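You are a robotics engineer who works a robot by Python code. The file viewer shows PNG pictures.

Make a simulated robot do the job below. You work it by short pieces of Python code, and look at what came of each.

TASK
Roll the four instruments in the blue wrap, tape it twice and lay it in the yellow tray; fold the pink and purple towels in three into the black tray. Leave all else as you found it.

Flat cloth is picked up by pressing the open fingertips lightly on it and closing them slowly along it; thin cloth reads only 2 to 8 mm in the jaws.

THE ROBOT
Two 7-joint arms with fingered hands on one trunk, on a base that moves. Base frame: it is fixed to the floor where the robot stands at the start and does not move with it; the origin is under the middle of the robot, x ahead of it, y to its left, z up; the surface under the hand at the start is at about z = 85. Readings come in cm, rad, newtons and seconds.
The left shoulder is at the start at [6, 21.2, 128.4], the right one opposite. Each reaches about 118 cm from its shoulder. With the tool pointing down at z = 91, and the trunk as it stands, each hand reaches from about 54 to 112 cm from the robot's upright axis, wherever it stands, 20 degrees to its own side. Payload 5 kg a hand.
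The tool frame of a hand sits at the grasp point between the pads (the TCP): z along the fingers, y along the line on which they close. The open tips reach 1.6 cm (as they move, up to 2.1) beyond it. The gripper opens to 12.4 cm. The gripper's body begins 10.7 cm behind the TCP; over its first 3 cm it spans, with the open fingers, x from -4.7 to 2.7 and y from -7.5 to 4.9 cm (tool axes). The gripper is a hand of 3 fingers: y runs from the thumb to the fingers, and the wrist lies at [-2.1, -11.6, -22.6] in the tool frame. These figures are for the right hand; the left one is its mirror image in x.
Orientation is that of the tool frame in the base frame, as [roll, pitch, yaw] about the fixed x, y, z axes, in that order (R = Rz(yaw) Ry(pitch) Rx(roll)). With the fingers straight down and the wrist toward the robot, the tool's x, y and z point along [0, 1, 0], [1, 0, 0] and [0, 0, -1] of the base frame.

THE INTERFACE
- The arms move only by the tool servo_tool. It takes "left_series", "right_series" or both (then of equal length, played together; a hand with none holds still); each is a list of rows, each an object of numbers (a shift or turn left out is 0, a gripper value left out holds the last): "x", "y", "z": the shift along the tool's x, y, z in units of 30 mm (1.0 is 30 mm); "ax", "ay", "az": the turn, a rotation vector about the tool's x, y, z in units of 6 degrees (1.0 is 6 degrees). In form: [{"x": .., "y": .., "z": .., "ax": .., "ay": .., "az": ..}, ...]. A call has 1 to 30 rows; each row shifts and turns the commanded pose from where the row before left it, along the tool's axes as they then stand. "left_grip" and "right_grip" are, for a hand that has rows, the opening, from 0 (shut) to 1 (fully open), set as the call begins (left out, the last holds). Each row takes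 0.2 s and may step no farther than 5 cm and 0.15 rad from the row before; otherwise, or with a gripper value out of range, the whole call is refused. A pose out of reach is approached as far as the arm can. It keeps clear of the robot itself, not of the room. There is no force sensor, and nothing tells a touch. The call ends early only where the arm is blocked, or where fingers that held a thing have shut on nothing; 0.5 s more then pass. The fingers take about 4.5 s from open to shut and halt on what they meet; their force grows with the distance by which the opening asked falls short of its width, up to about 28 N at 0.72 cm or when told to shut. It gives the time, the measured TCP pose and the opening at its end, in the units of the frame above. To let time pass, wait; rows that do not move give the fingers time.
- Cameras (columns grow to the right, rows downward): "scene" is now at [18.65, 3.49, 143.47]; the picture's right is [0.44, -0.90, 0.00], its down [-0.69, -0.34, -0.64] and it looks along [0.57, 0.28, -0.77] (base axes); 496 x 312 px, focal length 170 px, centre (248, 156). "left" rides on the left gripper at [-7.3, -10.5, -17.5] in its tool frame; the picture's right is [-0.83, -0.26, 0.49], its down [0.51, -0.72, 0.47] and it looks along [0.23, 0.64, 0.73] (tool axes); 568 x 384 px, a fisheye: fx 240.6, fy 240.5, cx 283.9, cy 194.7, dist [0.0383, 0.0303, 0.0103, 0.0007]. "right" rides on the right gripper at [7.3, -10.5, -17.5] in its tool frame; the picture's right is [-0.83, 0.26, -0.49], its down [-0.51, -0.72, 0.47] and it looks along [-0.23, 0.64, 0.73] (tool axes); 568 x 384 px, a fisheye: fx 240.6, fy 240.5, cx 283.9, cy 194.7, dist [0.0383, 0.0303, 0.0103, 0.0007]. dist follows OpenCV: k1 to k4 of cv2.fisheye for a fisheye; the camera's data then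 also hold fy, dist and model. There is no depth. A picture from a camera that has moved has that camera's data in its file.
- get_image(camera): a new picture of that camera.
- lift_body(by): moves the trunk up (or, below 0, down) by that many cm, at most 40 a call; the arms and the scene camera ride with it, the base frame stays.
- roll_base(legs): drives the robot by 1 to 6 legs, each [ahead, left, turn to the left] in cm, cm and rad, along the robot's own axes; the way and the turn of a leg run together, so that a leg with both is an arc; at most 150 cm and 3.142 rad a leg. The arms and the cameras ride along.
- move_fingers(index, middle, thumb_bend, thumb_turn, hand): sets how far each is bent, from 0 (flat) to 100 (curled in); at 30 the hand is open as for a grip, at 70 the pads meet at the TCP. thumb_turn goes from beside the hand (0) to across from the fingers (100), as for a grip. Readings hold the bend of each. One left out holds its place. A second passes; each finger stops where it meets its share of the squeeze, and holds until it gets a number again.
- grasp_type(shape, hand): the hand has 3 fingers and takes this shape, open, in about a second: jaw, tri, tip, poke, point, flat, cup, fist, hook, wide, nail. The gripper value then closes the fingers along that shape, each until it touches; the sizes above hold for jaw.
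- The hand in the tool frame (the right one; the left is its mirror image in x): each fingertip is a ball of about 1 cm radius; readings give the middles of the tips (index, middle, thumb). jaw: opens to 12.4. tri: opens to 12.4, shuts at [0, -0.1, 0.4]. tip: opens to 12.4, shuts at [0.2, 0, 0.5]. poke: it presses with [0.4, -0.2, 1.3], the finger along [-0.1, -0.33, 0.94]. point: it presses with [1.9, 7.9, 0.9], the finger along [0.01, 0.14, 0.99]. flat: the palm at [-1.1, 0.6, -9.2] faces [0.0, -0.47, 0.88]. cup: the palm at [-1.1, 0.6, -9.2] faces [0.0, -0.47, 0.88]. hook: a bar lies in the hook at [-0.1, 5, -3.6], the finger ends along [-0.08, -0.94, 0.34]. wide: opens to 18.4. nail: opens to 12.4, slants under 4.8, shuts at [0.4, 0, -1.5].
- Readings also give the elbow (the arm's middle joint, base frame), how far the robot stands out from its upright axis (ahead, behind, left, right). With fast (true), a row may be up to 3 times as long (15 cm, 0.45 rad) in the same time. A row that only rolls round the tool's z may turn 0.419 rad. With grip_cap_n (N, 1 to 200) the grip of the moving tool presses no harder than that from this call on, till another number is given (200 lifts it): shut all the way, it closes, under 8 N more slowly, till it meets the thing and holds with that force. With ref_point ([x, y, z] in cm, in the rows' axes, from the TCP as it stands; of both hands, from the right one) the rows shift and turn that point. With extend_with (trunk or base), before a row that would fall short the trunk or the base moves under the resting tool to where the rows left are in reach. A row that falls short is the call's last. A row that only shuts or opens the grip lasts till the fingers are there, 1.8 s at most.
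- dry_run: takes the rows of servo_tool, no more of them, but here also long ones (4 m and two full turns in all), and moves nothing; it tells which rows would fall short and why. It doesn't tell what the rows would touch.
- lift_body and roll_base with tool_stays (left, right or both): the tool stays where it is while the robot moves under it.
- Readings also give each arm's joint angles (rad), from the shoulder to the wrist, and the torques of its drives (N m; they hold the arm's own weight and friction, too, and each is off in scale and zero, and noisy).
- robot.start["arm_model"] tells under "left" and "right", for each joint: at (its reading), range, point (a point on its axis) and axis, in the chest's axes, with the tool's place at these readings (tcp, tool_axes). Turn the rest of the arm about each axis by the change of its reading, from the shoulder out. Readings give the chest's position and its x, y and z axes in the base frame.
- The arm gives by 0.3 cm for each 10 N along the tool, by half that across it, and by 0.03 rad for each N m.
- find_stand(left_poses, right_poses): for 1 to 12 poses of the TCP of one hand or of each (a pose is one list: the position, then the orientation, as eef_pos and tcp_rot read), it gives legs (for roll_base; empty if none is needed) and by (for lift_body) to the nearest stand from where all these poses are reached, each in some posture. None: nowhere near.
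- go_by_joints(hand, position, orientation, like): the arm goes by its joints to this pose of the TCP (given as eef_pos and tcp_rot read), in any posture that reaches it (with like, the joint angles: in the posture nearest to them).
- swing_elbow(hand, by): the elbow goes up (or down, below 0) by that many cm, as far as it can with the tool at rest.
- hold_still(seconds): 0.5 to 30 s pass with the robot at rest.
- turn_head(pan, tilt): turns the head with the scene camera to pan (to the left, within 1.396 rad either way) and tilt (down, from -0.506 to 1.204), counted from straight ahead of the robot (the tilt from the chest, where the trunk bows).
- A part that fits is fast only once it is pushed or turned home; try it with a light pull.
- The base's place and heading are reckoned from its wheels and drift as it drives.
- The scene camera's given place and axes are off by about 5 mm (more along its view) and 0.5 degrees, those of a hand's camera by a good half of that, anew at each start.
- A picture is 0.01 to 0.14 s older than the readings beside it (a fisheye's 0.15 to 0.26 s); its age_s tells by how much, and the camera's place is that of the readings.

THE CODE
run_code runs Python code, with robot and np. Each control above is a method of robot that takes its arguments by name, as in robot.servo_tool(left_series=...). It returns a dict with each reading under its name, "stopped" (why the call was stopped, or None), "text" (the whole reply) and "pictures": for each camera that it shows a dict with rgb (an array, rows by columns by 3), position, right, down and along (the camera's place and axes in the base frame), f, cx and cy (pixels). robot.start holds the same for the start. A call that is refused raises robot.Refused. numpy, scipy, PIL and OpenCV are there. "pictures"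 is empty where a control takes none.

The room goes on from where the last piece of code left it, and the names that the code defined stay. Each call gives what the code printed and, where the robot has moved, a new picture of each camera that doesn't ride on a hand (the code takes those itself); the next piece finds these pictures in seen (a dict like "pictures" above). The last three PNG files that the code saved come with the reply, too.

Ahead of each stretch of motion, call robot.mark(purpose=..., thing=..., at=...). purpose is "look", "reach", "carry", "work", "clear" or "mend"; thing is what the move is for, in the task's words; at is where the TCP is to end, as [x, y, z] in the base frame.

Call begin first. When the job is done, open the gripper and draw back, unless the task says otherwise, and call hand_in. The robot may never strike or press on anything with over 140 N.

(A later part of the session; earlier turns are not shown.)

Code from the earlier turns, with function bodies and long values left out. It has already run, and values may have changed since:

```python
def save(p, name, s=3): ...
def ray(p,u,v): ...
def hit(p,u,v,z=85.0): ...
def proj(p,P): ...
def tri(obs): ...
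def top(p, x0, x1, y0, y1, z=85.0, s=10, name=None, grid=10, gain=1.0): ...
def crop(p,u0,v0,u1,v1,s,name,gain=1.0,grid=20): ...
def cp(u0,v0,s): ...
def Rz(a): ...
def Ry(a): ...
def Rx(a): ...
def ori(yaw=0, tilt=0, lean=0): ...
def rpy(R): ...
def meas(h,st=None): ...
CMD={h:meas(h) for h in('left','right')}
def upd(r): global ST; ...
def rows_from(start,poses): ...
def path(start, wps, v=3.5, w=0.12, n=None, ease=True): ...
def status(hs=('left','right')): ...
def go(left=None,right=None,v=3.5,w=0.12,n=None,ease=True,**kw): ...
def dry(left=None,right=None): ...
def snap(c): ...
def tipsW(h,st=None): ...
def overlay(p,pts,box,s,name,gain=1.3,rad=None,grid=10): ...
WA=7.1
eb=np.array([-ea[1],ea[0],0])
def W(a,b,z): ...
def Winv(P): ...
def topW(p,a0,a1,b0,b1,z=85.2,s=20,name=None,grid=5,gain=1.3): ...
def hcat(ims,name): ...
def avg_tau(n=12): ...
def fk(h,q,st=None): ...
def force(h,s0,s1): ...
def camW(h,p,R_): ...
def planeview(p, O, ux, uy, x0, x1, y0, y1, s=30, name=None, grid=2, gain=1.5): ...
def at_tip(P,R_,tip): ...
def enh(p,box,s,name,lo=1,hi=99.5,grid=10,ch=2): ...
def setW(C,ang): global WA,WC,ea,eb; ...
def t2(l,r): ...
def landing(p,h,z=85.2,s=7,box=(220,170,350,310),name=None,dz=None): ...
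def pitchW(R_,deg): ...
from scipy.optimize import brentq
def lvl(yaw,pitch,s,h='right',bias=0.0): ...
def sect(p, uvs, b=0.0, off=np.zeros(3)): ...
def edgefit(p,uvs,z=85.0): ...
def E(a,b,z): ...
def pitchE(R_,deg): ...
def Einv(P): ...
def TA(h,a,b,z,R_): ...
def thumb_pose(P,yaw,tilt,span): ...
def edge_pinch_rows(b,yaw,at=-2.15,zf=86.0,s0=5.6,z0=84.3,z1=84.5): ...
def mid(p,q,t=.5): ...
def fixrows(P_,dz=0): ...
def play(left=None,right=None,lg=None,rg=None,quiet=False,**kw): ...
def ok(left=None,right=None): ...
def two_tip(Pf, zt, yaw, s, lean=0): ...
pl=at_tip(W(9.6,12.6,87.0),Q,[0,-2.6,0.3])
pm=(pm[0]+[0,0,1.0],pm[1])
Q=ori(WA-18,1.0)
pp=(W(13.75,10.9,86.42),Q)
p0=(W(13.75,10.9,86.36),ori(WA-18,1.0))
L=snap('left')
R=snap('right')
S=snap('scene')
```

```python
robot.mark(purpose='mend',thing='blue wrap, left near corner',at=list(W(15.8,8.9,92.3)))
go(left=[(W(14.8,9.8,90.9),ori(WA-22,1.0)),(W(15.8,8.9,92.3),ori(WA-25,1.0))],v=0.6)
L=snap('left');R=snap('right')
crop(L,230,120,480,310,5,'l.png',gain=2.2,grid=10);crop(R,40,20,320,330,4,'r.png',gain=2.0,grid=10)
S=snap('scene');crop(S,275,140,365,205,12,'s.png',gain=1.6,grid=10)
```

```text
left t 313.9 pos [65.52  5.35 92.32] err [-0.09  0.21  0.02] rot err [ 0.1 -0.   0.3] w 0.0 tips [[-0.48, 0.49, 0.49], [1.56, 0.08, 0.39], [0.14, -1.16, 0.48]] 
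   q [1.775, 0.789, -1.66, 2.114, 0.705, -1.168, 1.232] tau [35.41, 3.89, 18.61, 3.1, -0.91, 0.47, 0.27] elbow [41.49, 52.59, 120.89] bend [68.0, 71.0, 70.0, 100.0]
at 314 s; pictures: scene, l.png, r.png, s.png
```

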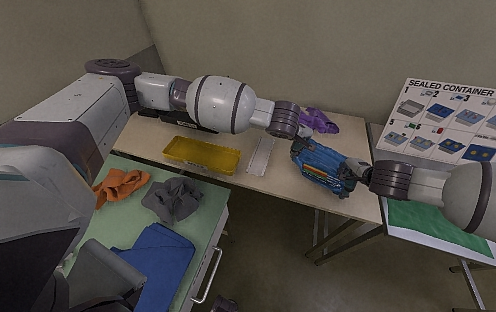

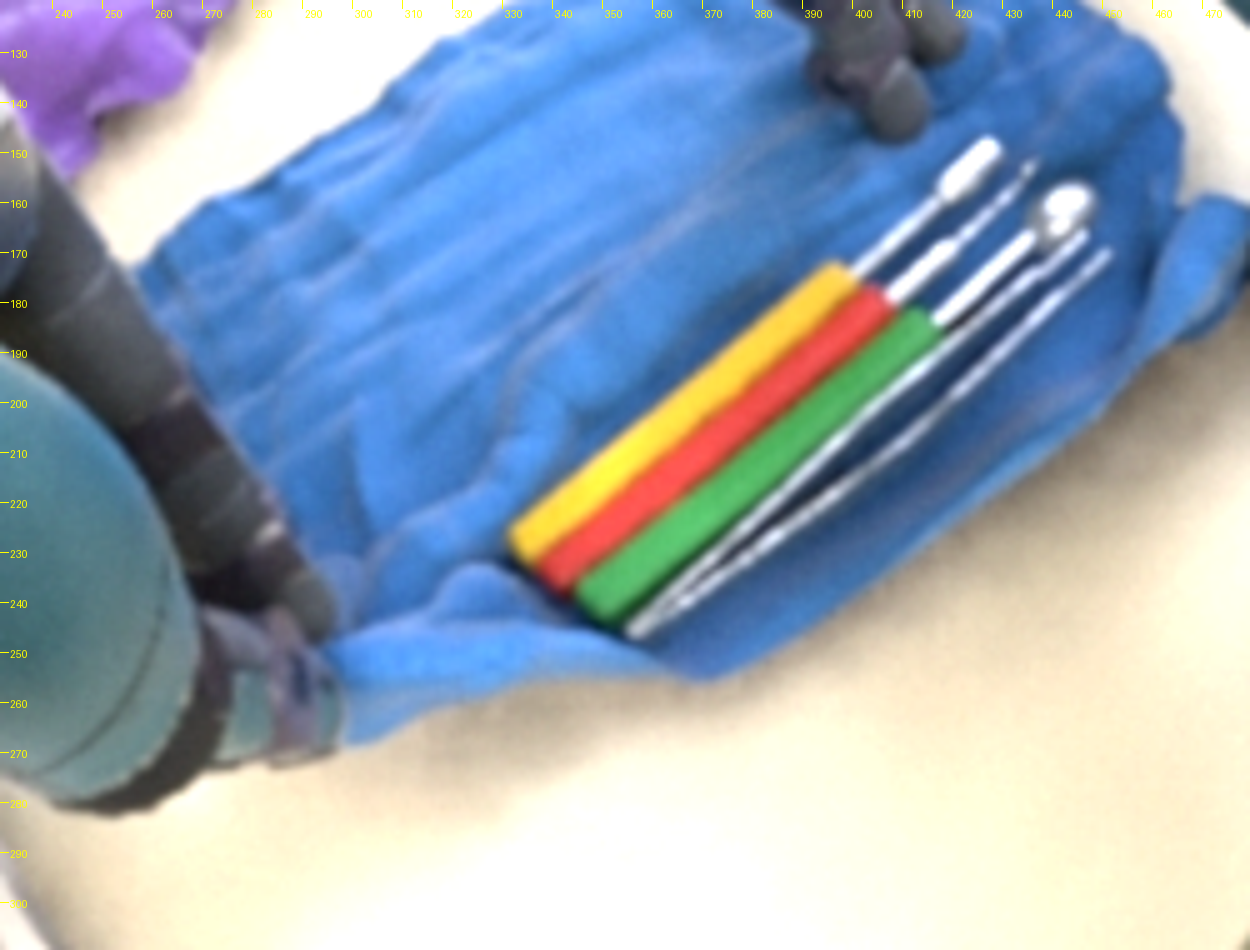

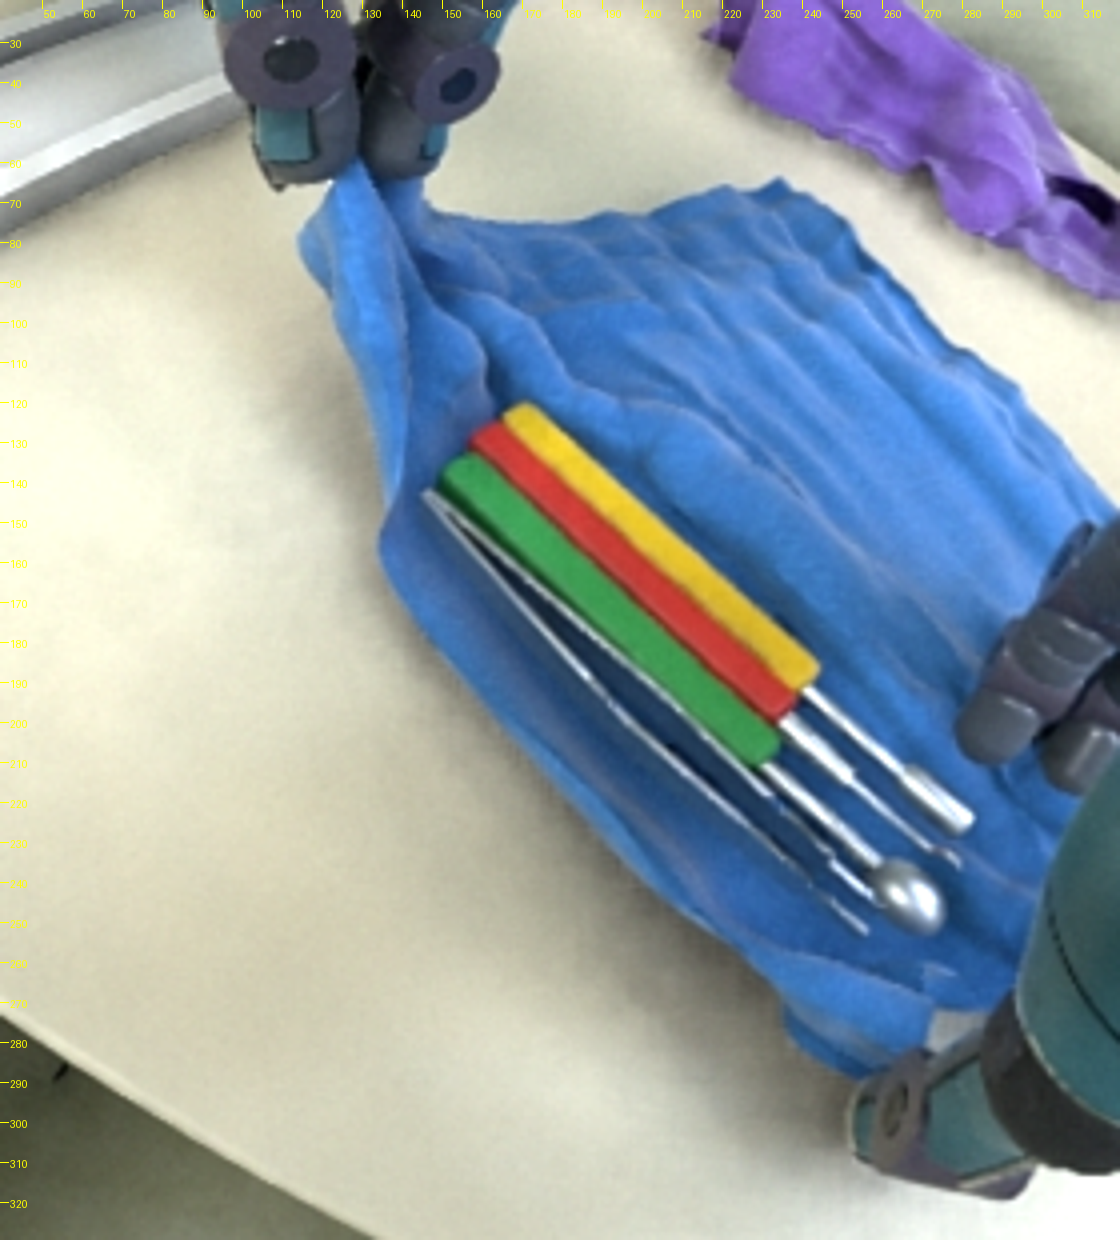

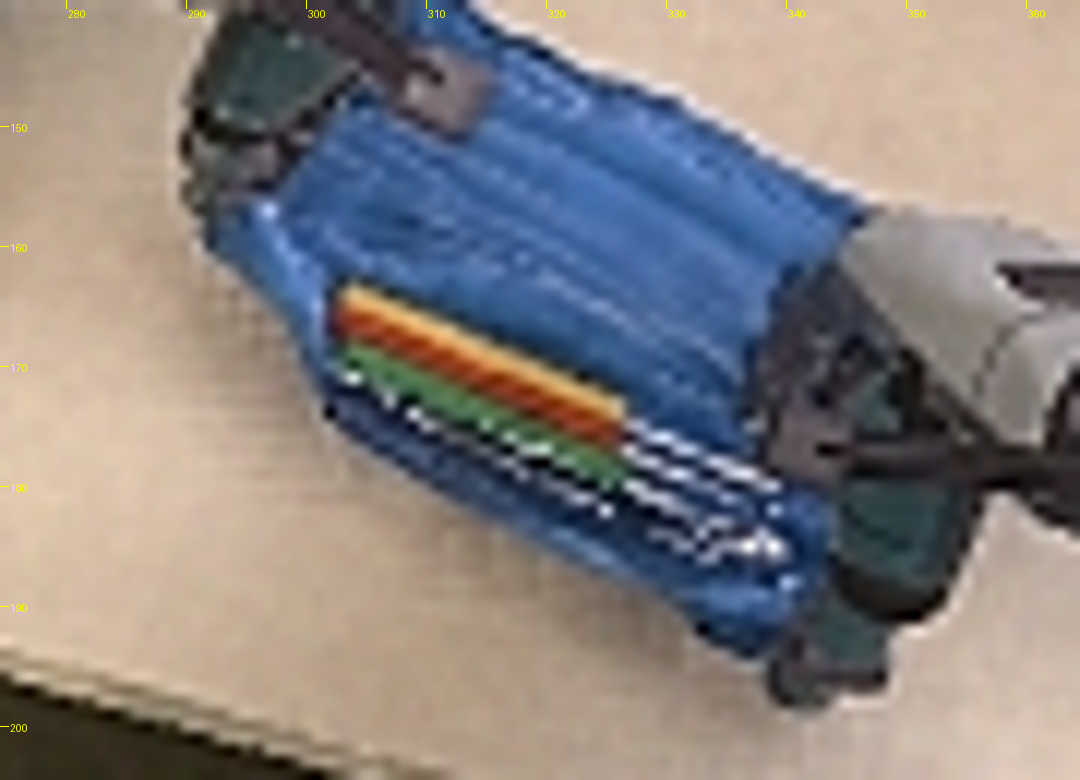

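```python
status();print([Winv(t).round(2) for t in tipsW('right')])
for n,l,r in [('hemcorner',(298,268),(114,80)),('kink',(369,255),(134,157)),('joint',(356,246),(145,143)),('yl',(333,227),(168,123)),('ytip',(428,148),(281,225)),('twtip',(451,170),(256,252)),('spoon',(447,157),(273,250))]:
    print(n,t2(l,r))
hcat([topW(L,-2,38,-24,18,85.4,18,gain=1.6),topW(R,-2,38,-24,18,85.4,18,gain=1.6)],'t.png')
save(L,'l.png',2)
crop(R,200,240,320,330,9,'r.png',gain=2.0,grid=10)
```

```text
left t 313.9 pos [65.52  5.35 92.32] err [-0.09  0.21  0.02] rot err [ 0.1 -0.   0.3] w 0.0 tips [[-0.48, 0.49, 0.49], [1.56, 0.08, 0.39], [0.14, -1.16, 0.48]] 
   q [1.775, 0.789, -1.66, 2.114, 0.705, -1.168, 1.232] tau [35.41, 3.89, 18.61, 3.1, -0.91, 0.47, 0.27] elbow [41.49, 52.59, 120.89] bend [68.0, 71.0, 70.0, 100.0]
right t 313.9 pos [ 63.21 -14.67  86.45] err [ 0.06 -0.18  0.18] rot err [-0.   0.3 -0.4] w 7.74 tips [[0.77, 4.56, 0.48], [-1.47, 4.56, 0.47], [-0.04, -5.09, 0.48]] 
   q [2.056, 0.867, -2.15, 2.155, 0.571, -0.986, 1.574] tau [34.82, -1.4, 15.53, 1.55, -1.54, 0.16, 0.33] elbow [39.29, -55.68, 129.1] bend [47.0, 46.0, 44.0, 99.0]
[array([15.07, -9.6 , 86.  ]), array([ 15.05, -11.84,  86.01]), array([  5.41, -10.34,  85.94])]
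hemcorner (array([14.1 , 10.14, 89.53]), array([0.27, 0.27]))
kink (array([10.62,  4.79, 86.42]), array([0.27, 0.27]))
joint (array([12.24,  4.87, 86.66]), array([0.25, 0.25]))
yl (array([15.76,  4.73, 86.57]), array([0.3, 0.3]))
ytip (array([12.72, -9.7 , 85.56]), array([0.15, 0.15]))
twtip (array([ 9.06, -8.35, 85.26]), array([0.13, 0.13]))
spoon (array([ 10.33, -10.02,  84.8 ]), array([0.19, 0.19]))
at 314 s; pictures: t.png, l.png, r.png
```

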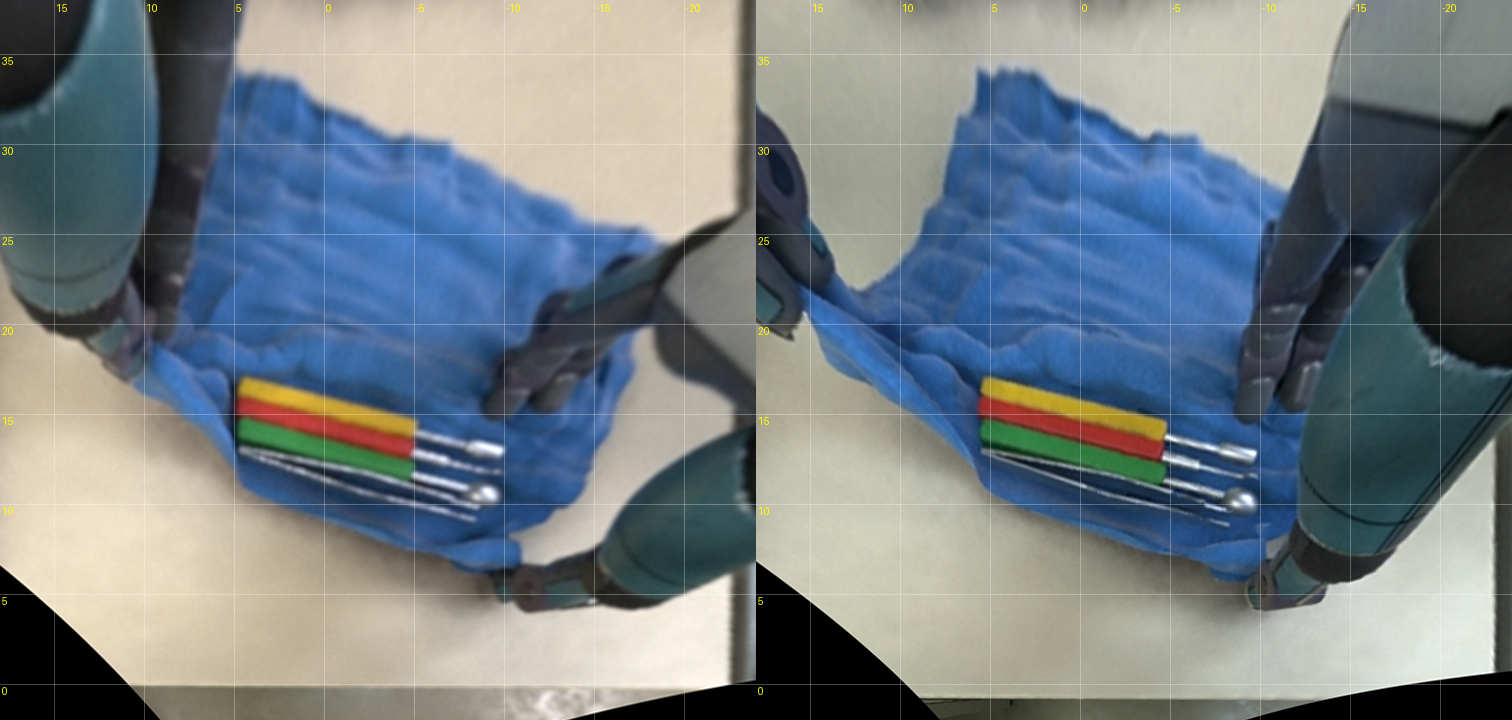

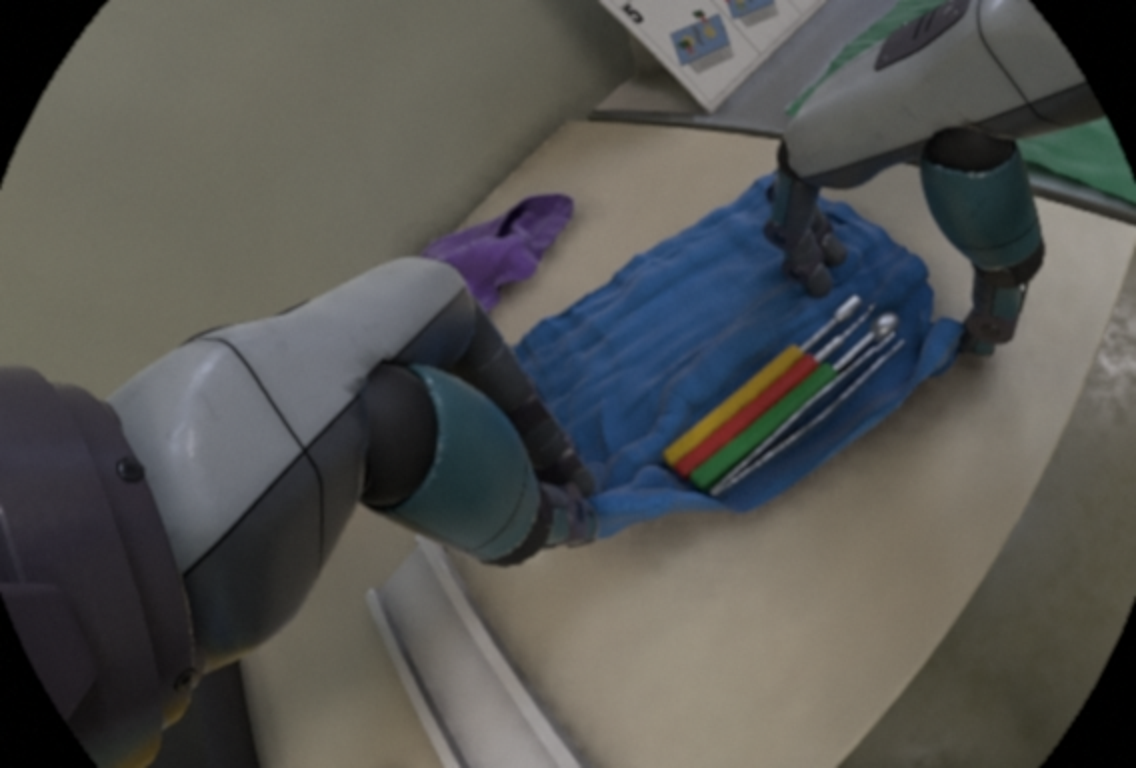

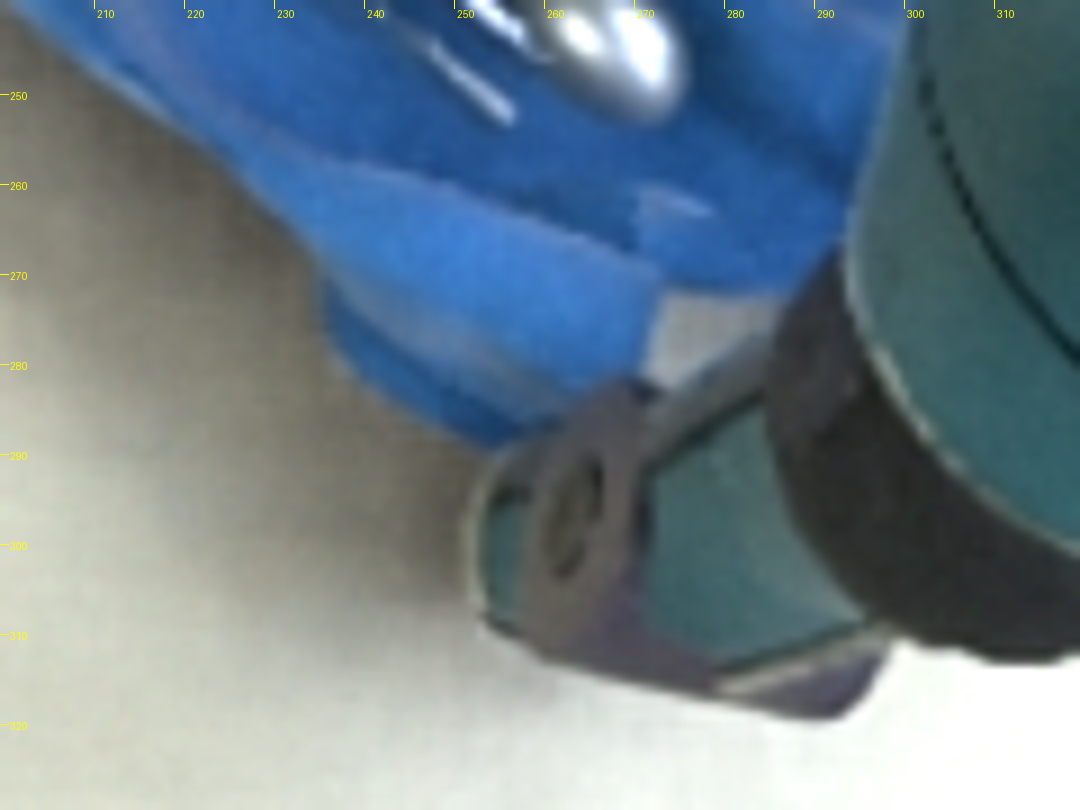

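```python
print(Winv(hit(R,245,284,85.2)),Winv(hit(R,254,289,85.2)),Winv(hit(R,271,272,86.0)),Winv(hit(R,245,260,86.3)))
s=9.7
def thumb_first(Pt,zf,yaw,s):
    t=brentq(lambda t:(ori(yaw,t)@np.array([0,s,0.05]))[2]-(zf-Pt[2]),-60,60)
    return at_tip(Pt,ori(yaw,t),[0,-s/2-0.08,0.42])
a1=thumb_first(W(5.2,-10.1,87.4),87.4,WA-2,s)
a2=thumb_first(W(5.7,-9.4,87.3),87.2,WA-6,s)
a3=thumb_first(W(6.8,-9.3,85.97),85.95,WA-7,s)
robot.mark(purpose='mend',thing='blue wrap, right near corner',at=list(a3[0]))
go(right=[a1,a2,a3],v=0.9,rg=0.62)
print([Winv(t).round(2) for t in tipsW('right')])
L=snap('left');R=snap('right')
crop(R,150,180,330,340,6,'r.png',gain=2.0,grid=10);crop(L,400,110,520,230,7,'l.png',gain=2.2,grid=10)
```

```text
[ 5.85419547 -8.35962066 85.2       ] [ 5.7860441 -9.2355611 85.2      ] [ 7.51897334 -9.90308505 86.        ] [ 7.32598782 -7.35125576 86.3       ]
right t 315.9 pos [ 64.46 -14.27  86.51] err [ 0.13 -0.21  0.1 ] rot err [ 0.2 -0.  -0.2] w 7.83 tips [[0.83, 4.63, 0.49], [-1.46, 4.76, 0.5], [-0.05, -4.98, 0.35]] 
   q [2.04, 0.831, -2.122, 2.133, 0.597, -1.07, 1.667] tau [36.95, -1.8, 16.81, 2.5, -1.77, 0.1, 0.12] elbow [40.58, -54.4, 128.81] bend [46.0, 45.0, 44.0, 99.0]
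[array([16.49, -9.88, 86.04]), array([ 16.33, -12.17,  86.02]), array([ 6.85, -9.55, 86.14])]
at 316 s; pictures: scene, r.png, l.png
```

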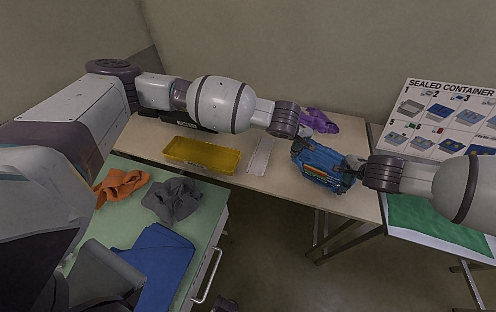

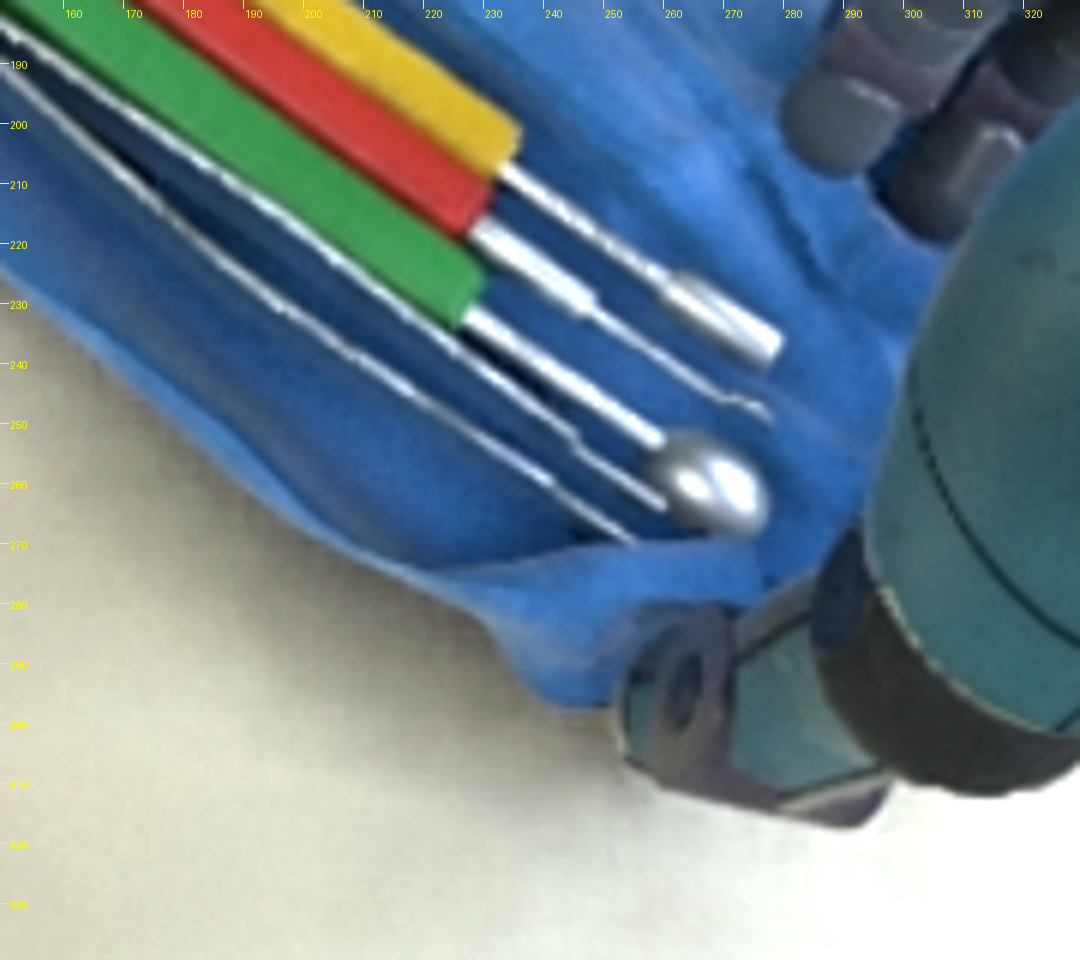

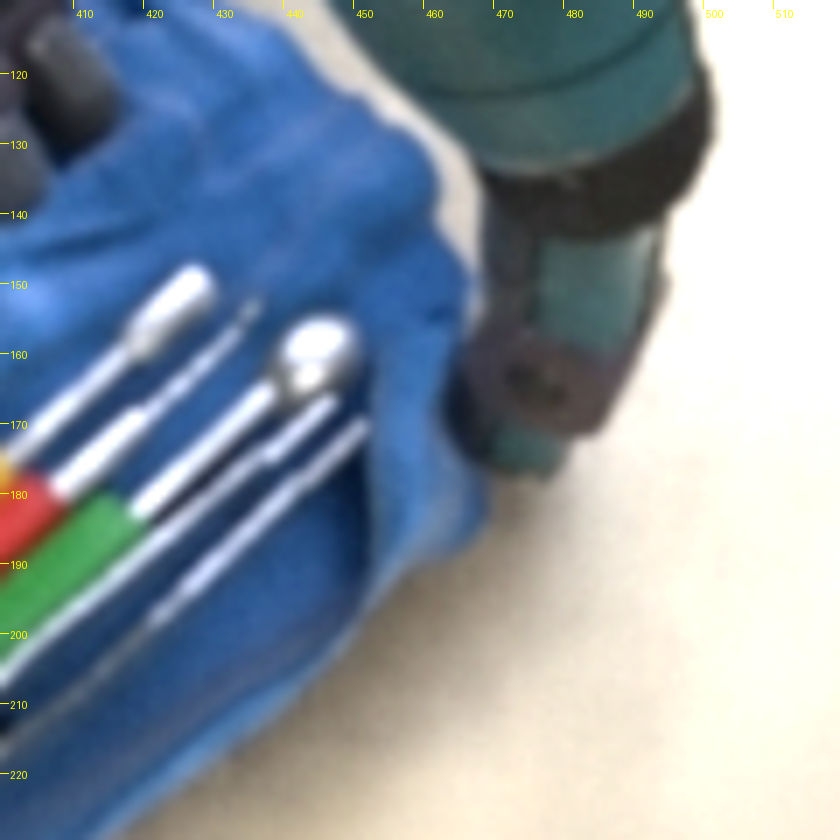

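```python
landing(R,'right',85.1,8,(210,250,310,330),'r.png')
print(Winv(hit(R,245,298,85.3)),Winv(hit(R,252,297,85.2)),Winv(hit(R,274,272,86.2)),Winv(hit(R,274,279,85.6)))
print(t2((468,186),(240,297)),t2((453,160),(274,271)))
```

```text
[ 6.28009479 -7.87589028 85.3       ] [ 6.55494422 -8.47940621 85.2       ] [ 8.92528343 -9.55720102 86.2       ] [ 8.53750947 -9.94709833 85.6       ]
(array([ 6.51, -7.59, 85.09]), array([0.22, 0.22])) (array([  9.78, -10.41,  84.39]), array([0.08, 0.08]))
at 316 s; pictures: tmp.png, r.png
```

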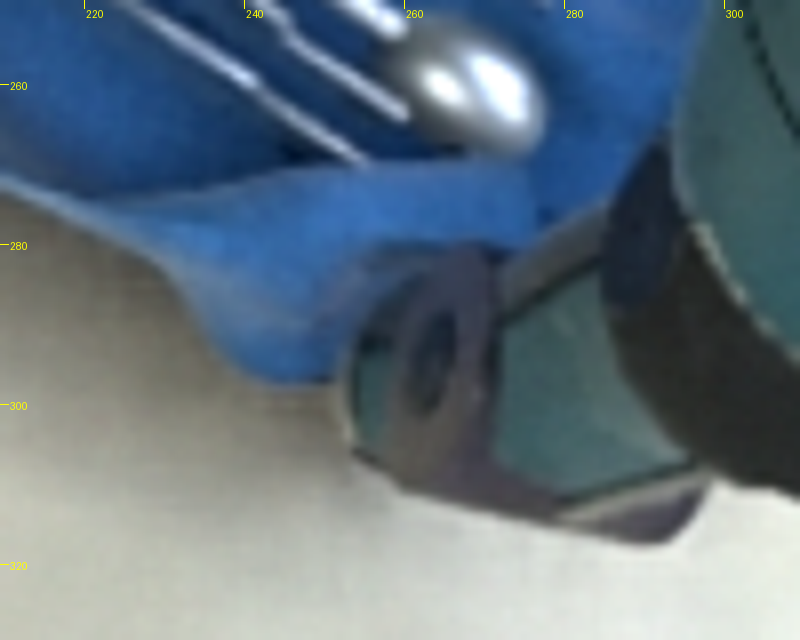

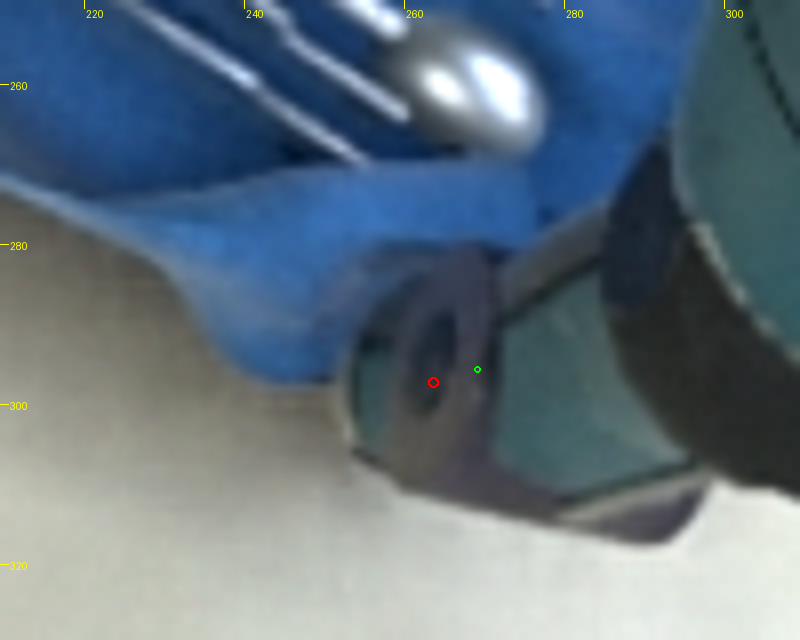

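```python
a1=thumb_first(W(6.5,-9.0,87.6),87.3,WA-8,s)
a2=thumb_first(W(7.15,-7.7,87.5),87.2,WA-13,s)
a3=thumb_first(W(7.15,-7.65,85.86),85.93,WA-13,s)
robot.mark(purpose='mend',thing='blue wrap, right near corner',at=list(a3[0]))
go(right=[a1,a2,a3],v=0.9)
print([Winv(t).round(2) for t in tipsW('right')])
L=snap('left');R=snap('right')
landing(R,'right',85.1,7,(190,180,330,330),'r.png');crop(L,400,110,520,230,7,'l.png',gain=2.2,grid=10)
```

```text
right t 317.8 pos [ 64.55 -13.05  86.49] err [ 0.14 -0.15  0.15] rot err [ 0.   0.1 -0.1] w 7.81 tips [[0.83, 4.63, 0.49], [-1.46, 4.76, 0.5], [-0.11, -4.98, 0.41]] 
   q [2.032, 0.777, -2.114, 2.129, 0.606, -1.168, 1.784] tau [36.72, -0.01, 15.4, 1.55, -1.48, -0.03, 0.15] elbow [42.31, -52.49, 128.7] bend [46.0, 45.0, 44.0, 100.0]
[array([16.76, -9.17, 86.05]), array([ 16.37, -11.43,  86.04]), array([ 7.19, -7.91, 86.03])]
at 318 s; pictures: scene, tmp.png, r.png, l.png
```

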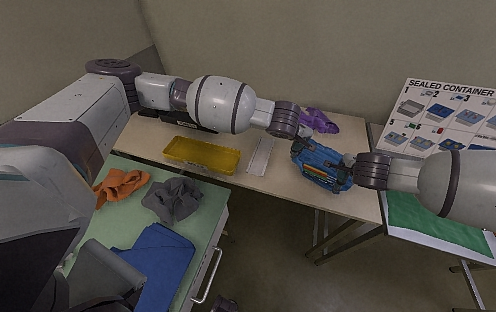

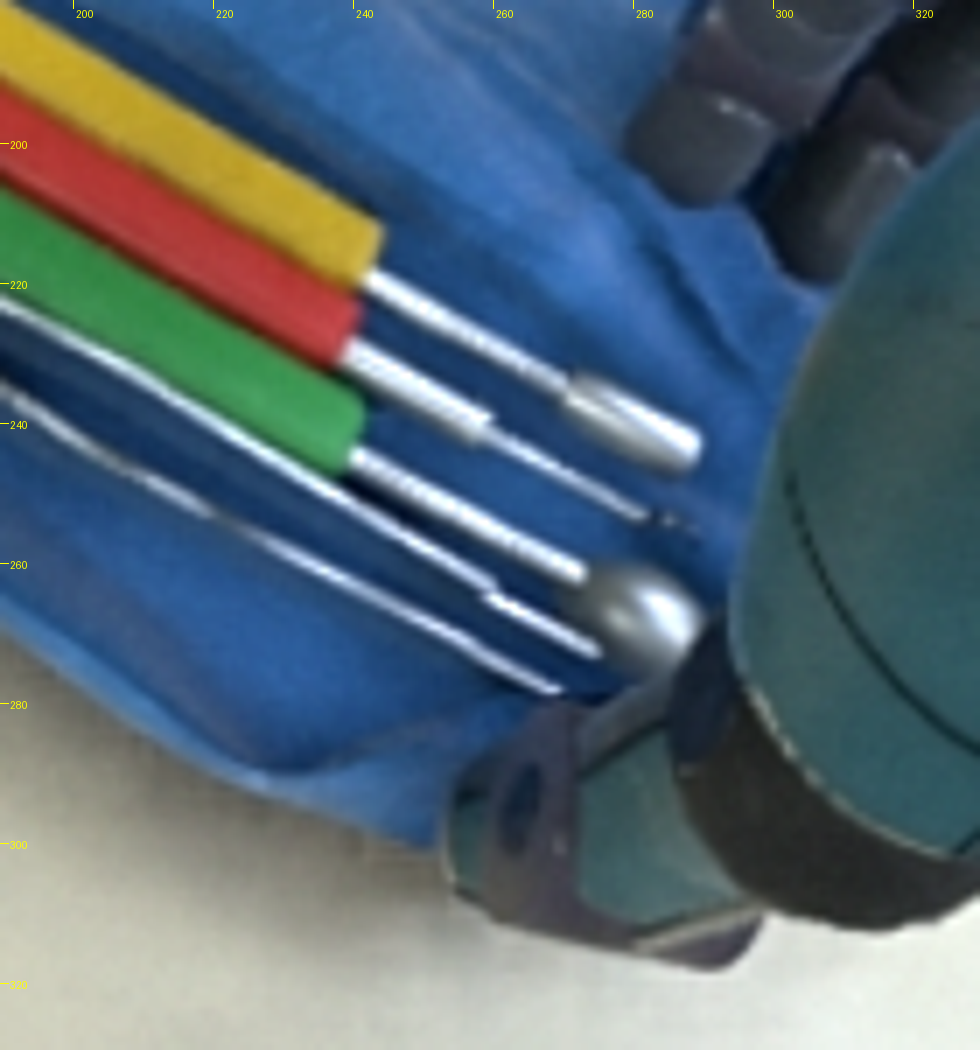

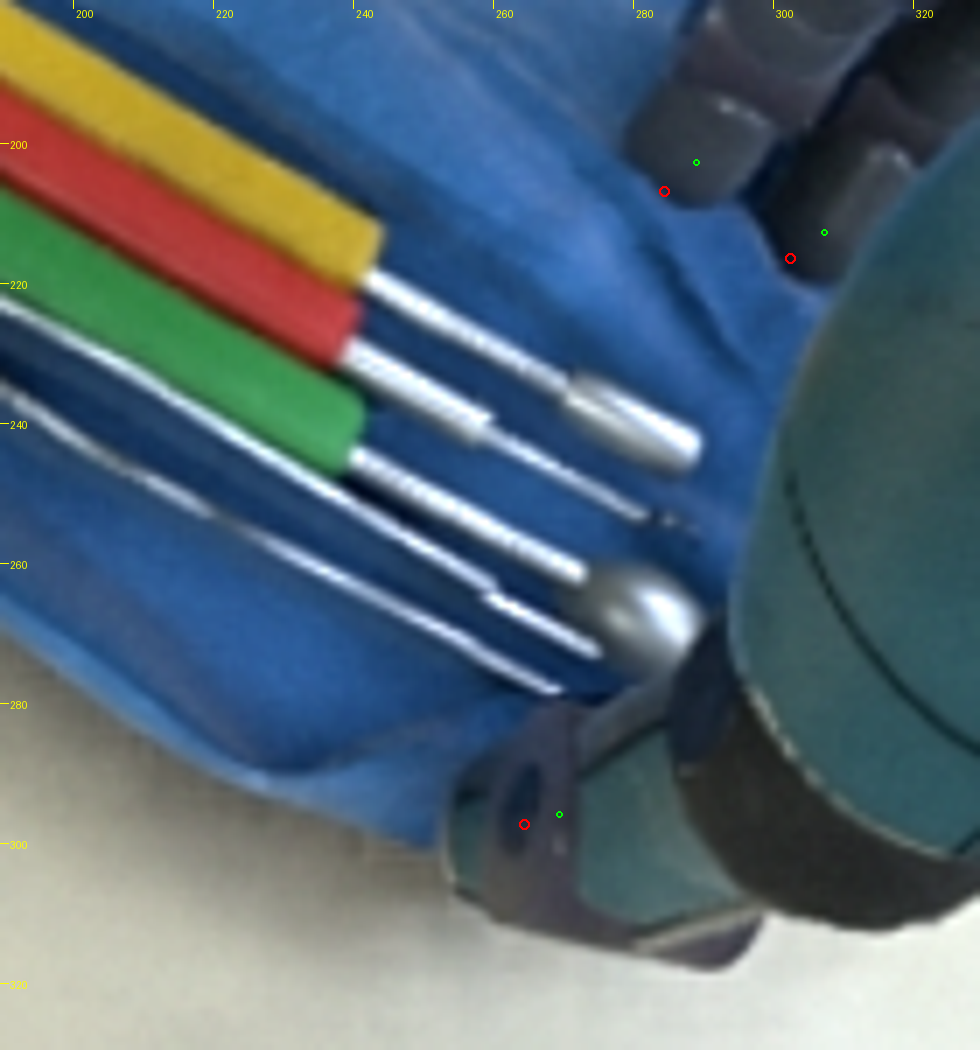

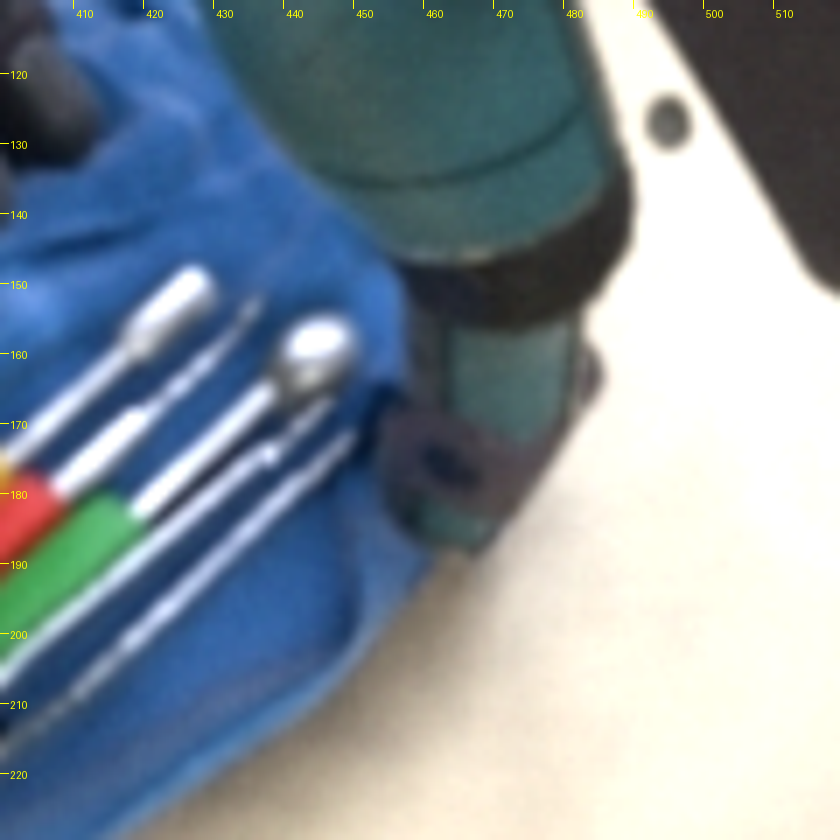

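```python
Pf0=W(7.15,-7.65,0)+Rz(WA-13)@np.array([9.75,0,0]);Pf0[2]=85.9
def ff(Pf,zt,yaw,s):
    t=brentq(lambda t:(ori(yaw,t)@np.array([0,s,0.08]))[2]-(Pf[2]-zt),-60,60)
    return at_tip(Pf,ori(yaw,t),[0,s/2-0.12,0.49])
PR=[ff(Pf0,85.86,WA-13,s) for s in np.minimum(9.75+0.55*np.arange(1,6),12.35)]
T1=Winv(PR[-1][0]+PR[-1][1]@np.array([0,-6.3,0.4]));print(T1)
N=14;e=(1-np.cos(np.pi*np.arange(1,N+1)/N))/2
for t in e:
    T=T1*(1-t)+np.array([0.3,-9.9,85.86])*t
    PR.append(thumb_first(W(*T[:2],85.86),85.9,WA-13+20*t,12.35))
l0=CMD['left'];l1=(W(12.8,10.9,90.2),ori(WA-22,1));l2=(W(3.2,10.4,89.4),ori(WA-8,3))
PL=[mid(l0,l1,t) for t in (0.1,0.3,0.55,0.8,1.0)]
for t in e:
    p,Q=mid(l1,l2,t);PL.append((p+eb*0.8*np.sin(np.pi*t),Q))
for pl,pr in list(zip(PL,PR))[::3]:
    th=pr[0]+pr[1]@np.array([0,-6.2,0.4]);print(round(np.linalg.norm(pl[0]-[0,0,.5]-th),1),end=' ')
robot.mark(purpose='work',thing='blue wrap, slide to the table edge',at=list(l2[0]))
if ok(PL,PR):
    play(PL,PR,rg=0.83)
    L=snap('left');R=snap('right')
    hcat([topW(L,-5,30,-20,20,85.4,18,gain=1.6),topW(R,-5,30,-20,20,85.4,18,gain=1.6)],'t.png')
    save(L,'l.png',2);save(R,'r.png',2)
```

```text
[ 4.61148219 -7.06393698 85.86995095]
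20.0 20.0 20.2 20.7 21.0 20.8 20.7 left t 322.0 pos [52.8   4.79 89.38] err [-0.13  0.03 -0.02] rot err [-0.1  0.1 -0. ] w 0.0 tips [[-0.48, 0.49, 0.49], [1.56, 0.08, 0.39], [0.26, -1.09, 0.58]] 
   q [1.632, 0.745, -1.702, 2.386, 0.445, -1.593, 1.693] tau [30.19, 2.83, 16.08, 4.49, -1.24, -0.06, 0.21] elbow [41.31, 51.0, 115.39] bend [68.0, 71.0, 70.0, 100.0]
right t 322.0 pos [ 59.24 -14.28  86.42] err [ 0.16 -0.2   0.09] rot err [ 0.1 -0.  -0.4] w 10.36 tips [[0.84, 6.04, 0.5], [-1.62, 6.07, 0.48], [-0.01, -6.28, 0.41]] 
   q [2.026, 0.929, -2.14, 2.238, 0.525, -0.955, 1.482] tau [31.79, -0.79, 14.14, 3.92, -0.72, 0.29, 0.21] elbow [37.2, -57.7, 128.18] bend [37.0, 37.0, 36.0, 98.0]
at 322 s; pictures: scene, t.png, l.png, r.png
```

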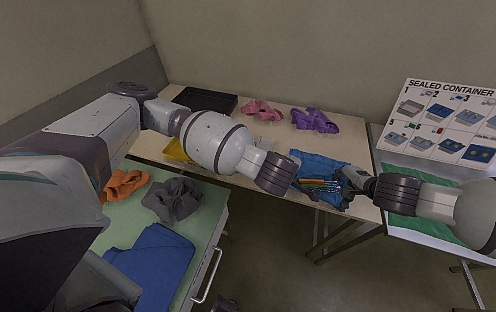

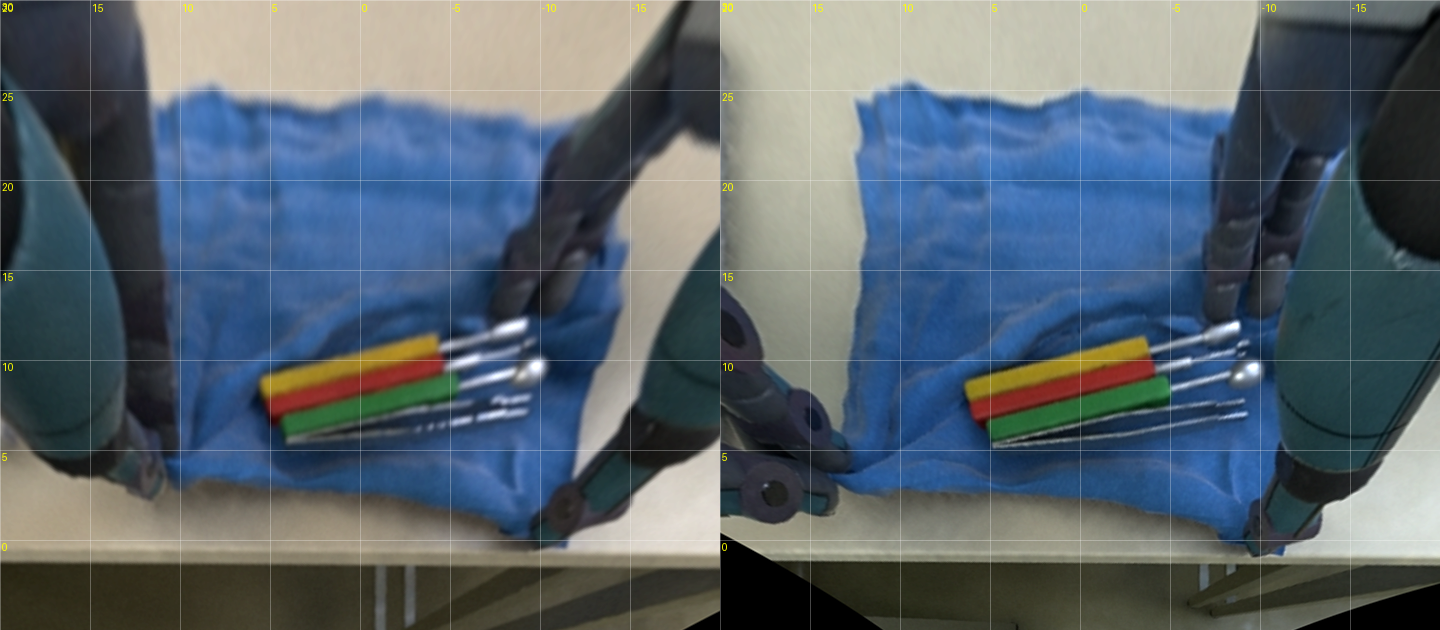

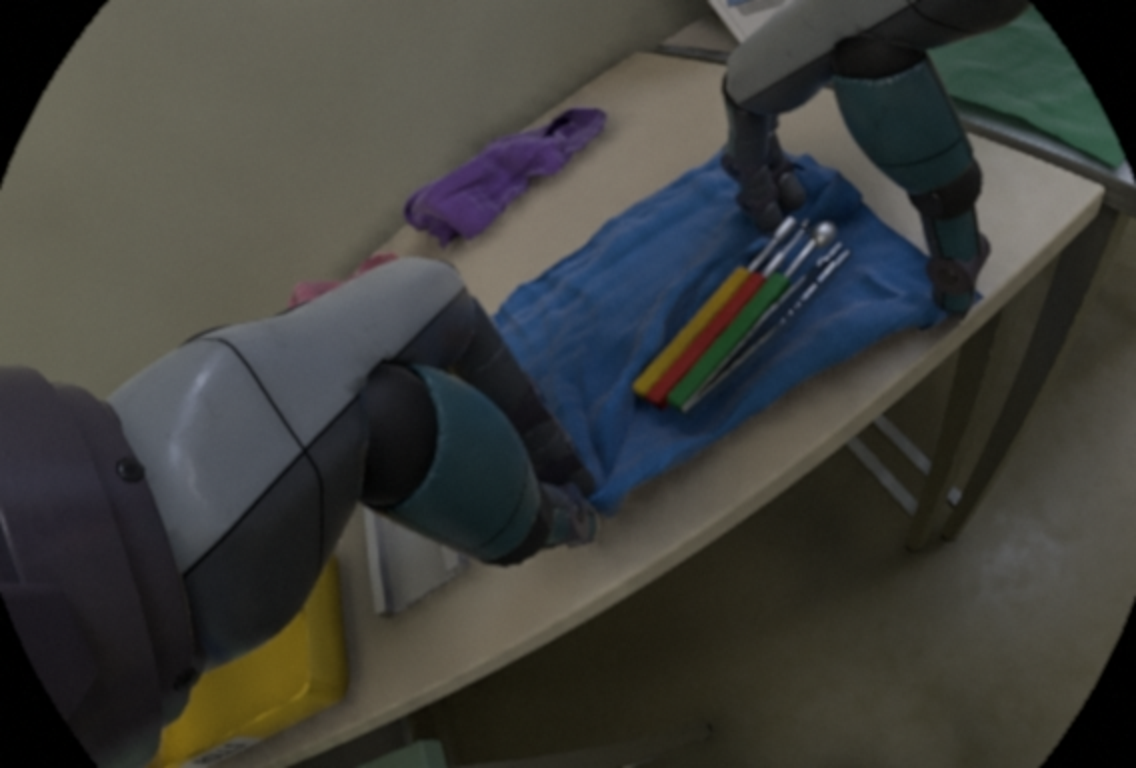

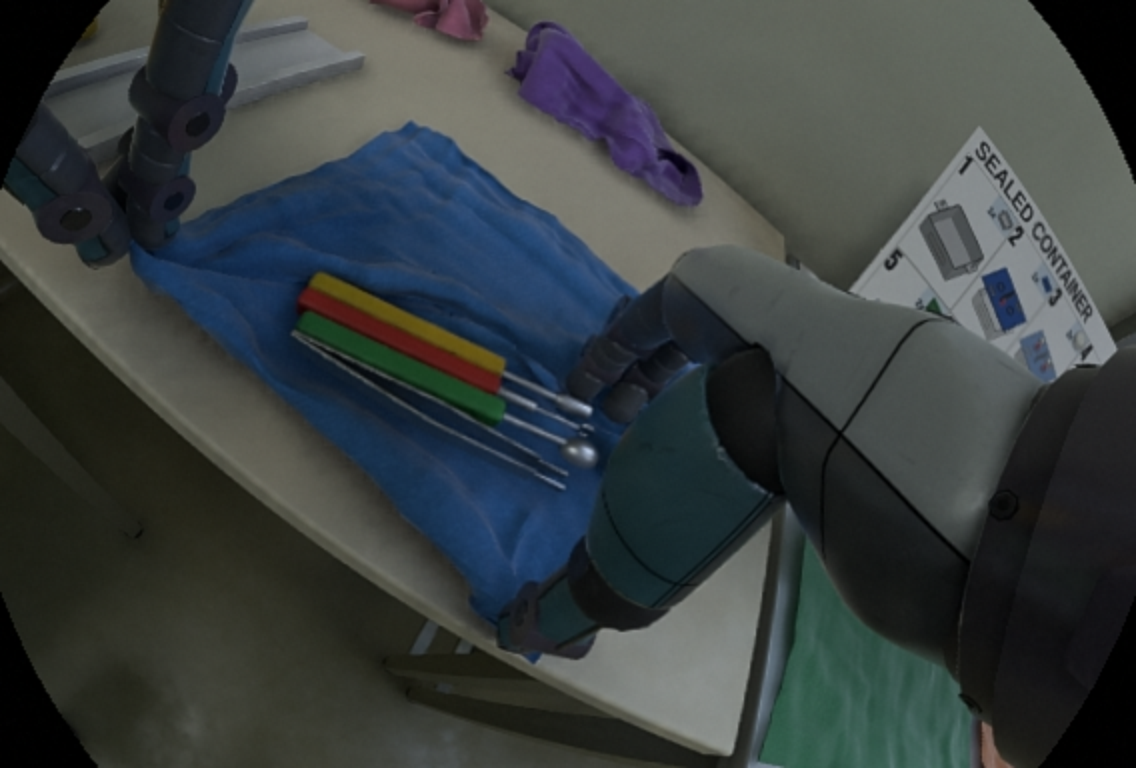

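```python
crop(R,40,90,200,260,6,'r.png',gain=2.4,grid=10);crop(L,270,180,420,290,8,'l.png',gain=2.4,grid=10)
for P_ in [W(2.6,10.4,86.4),W(3.2,10.4,88.0),W(1.5,11.8,86.4),W(3.2,10.4,85.0)]:
    print(proj(R,P_).round(0),proj(L,P_).round(0))
```

```text
[ 79. 140.] [299. 258.]
[ 82. 122.] [289. 247.]
[ 58. 138.] [292. 274.]
[ 86. 146.] [303. 257.]
at 322 s; pictures: r.png, l.png
```

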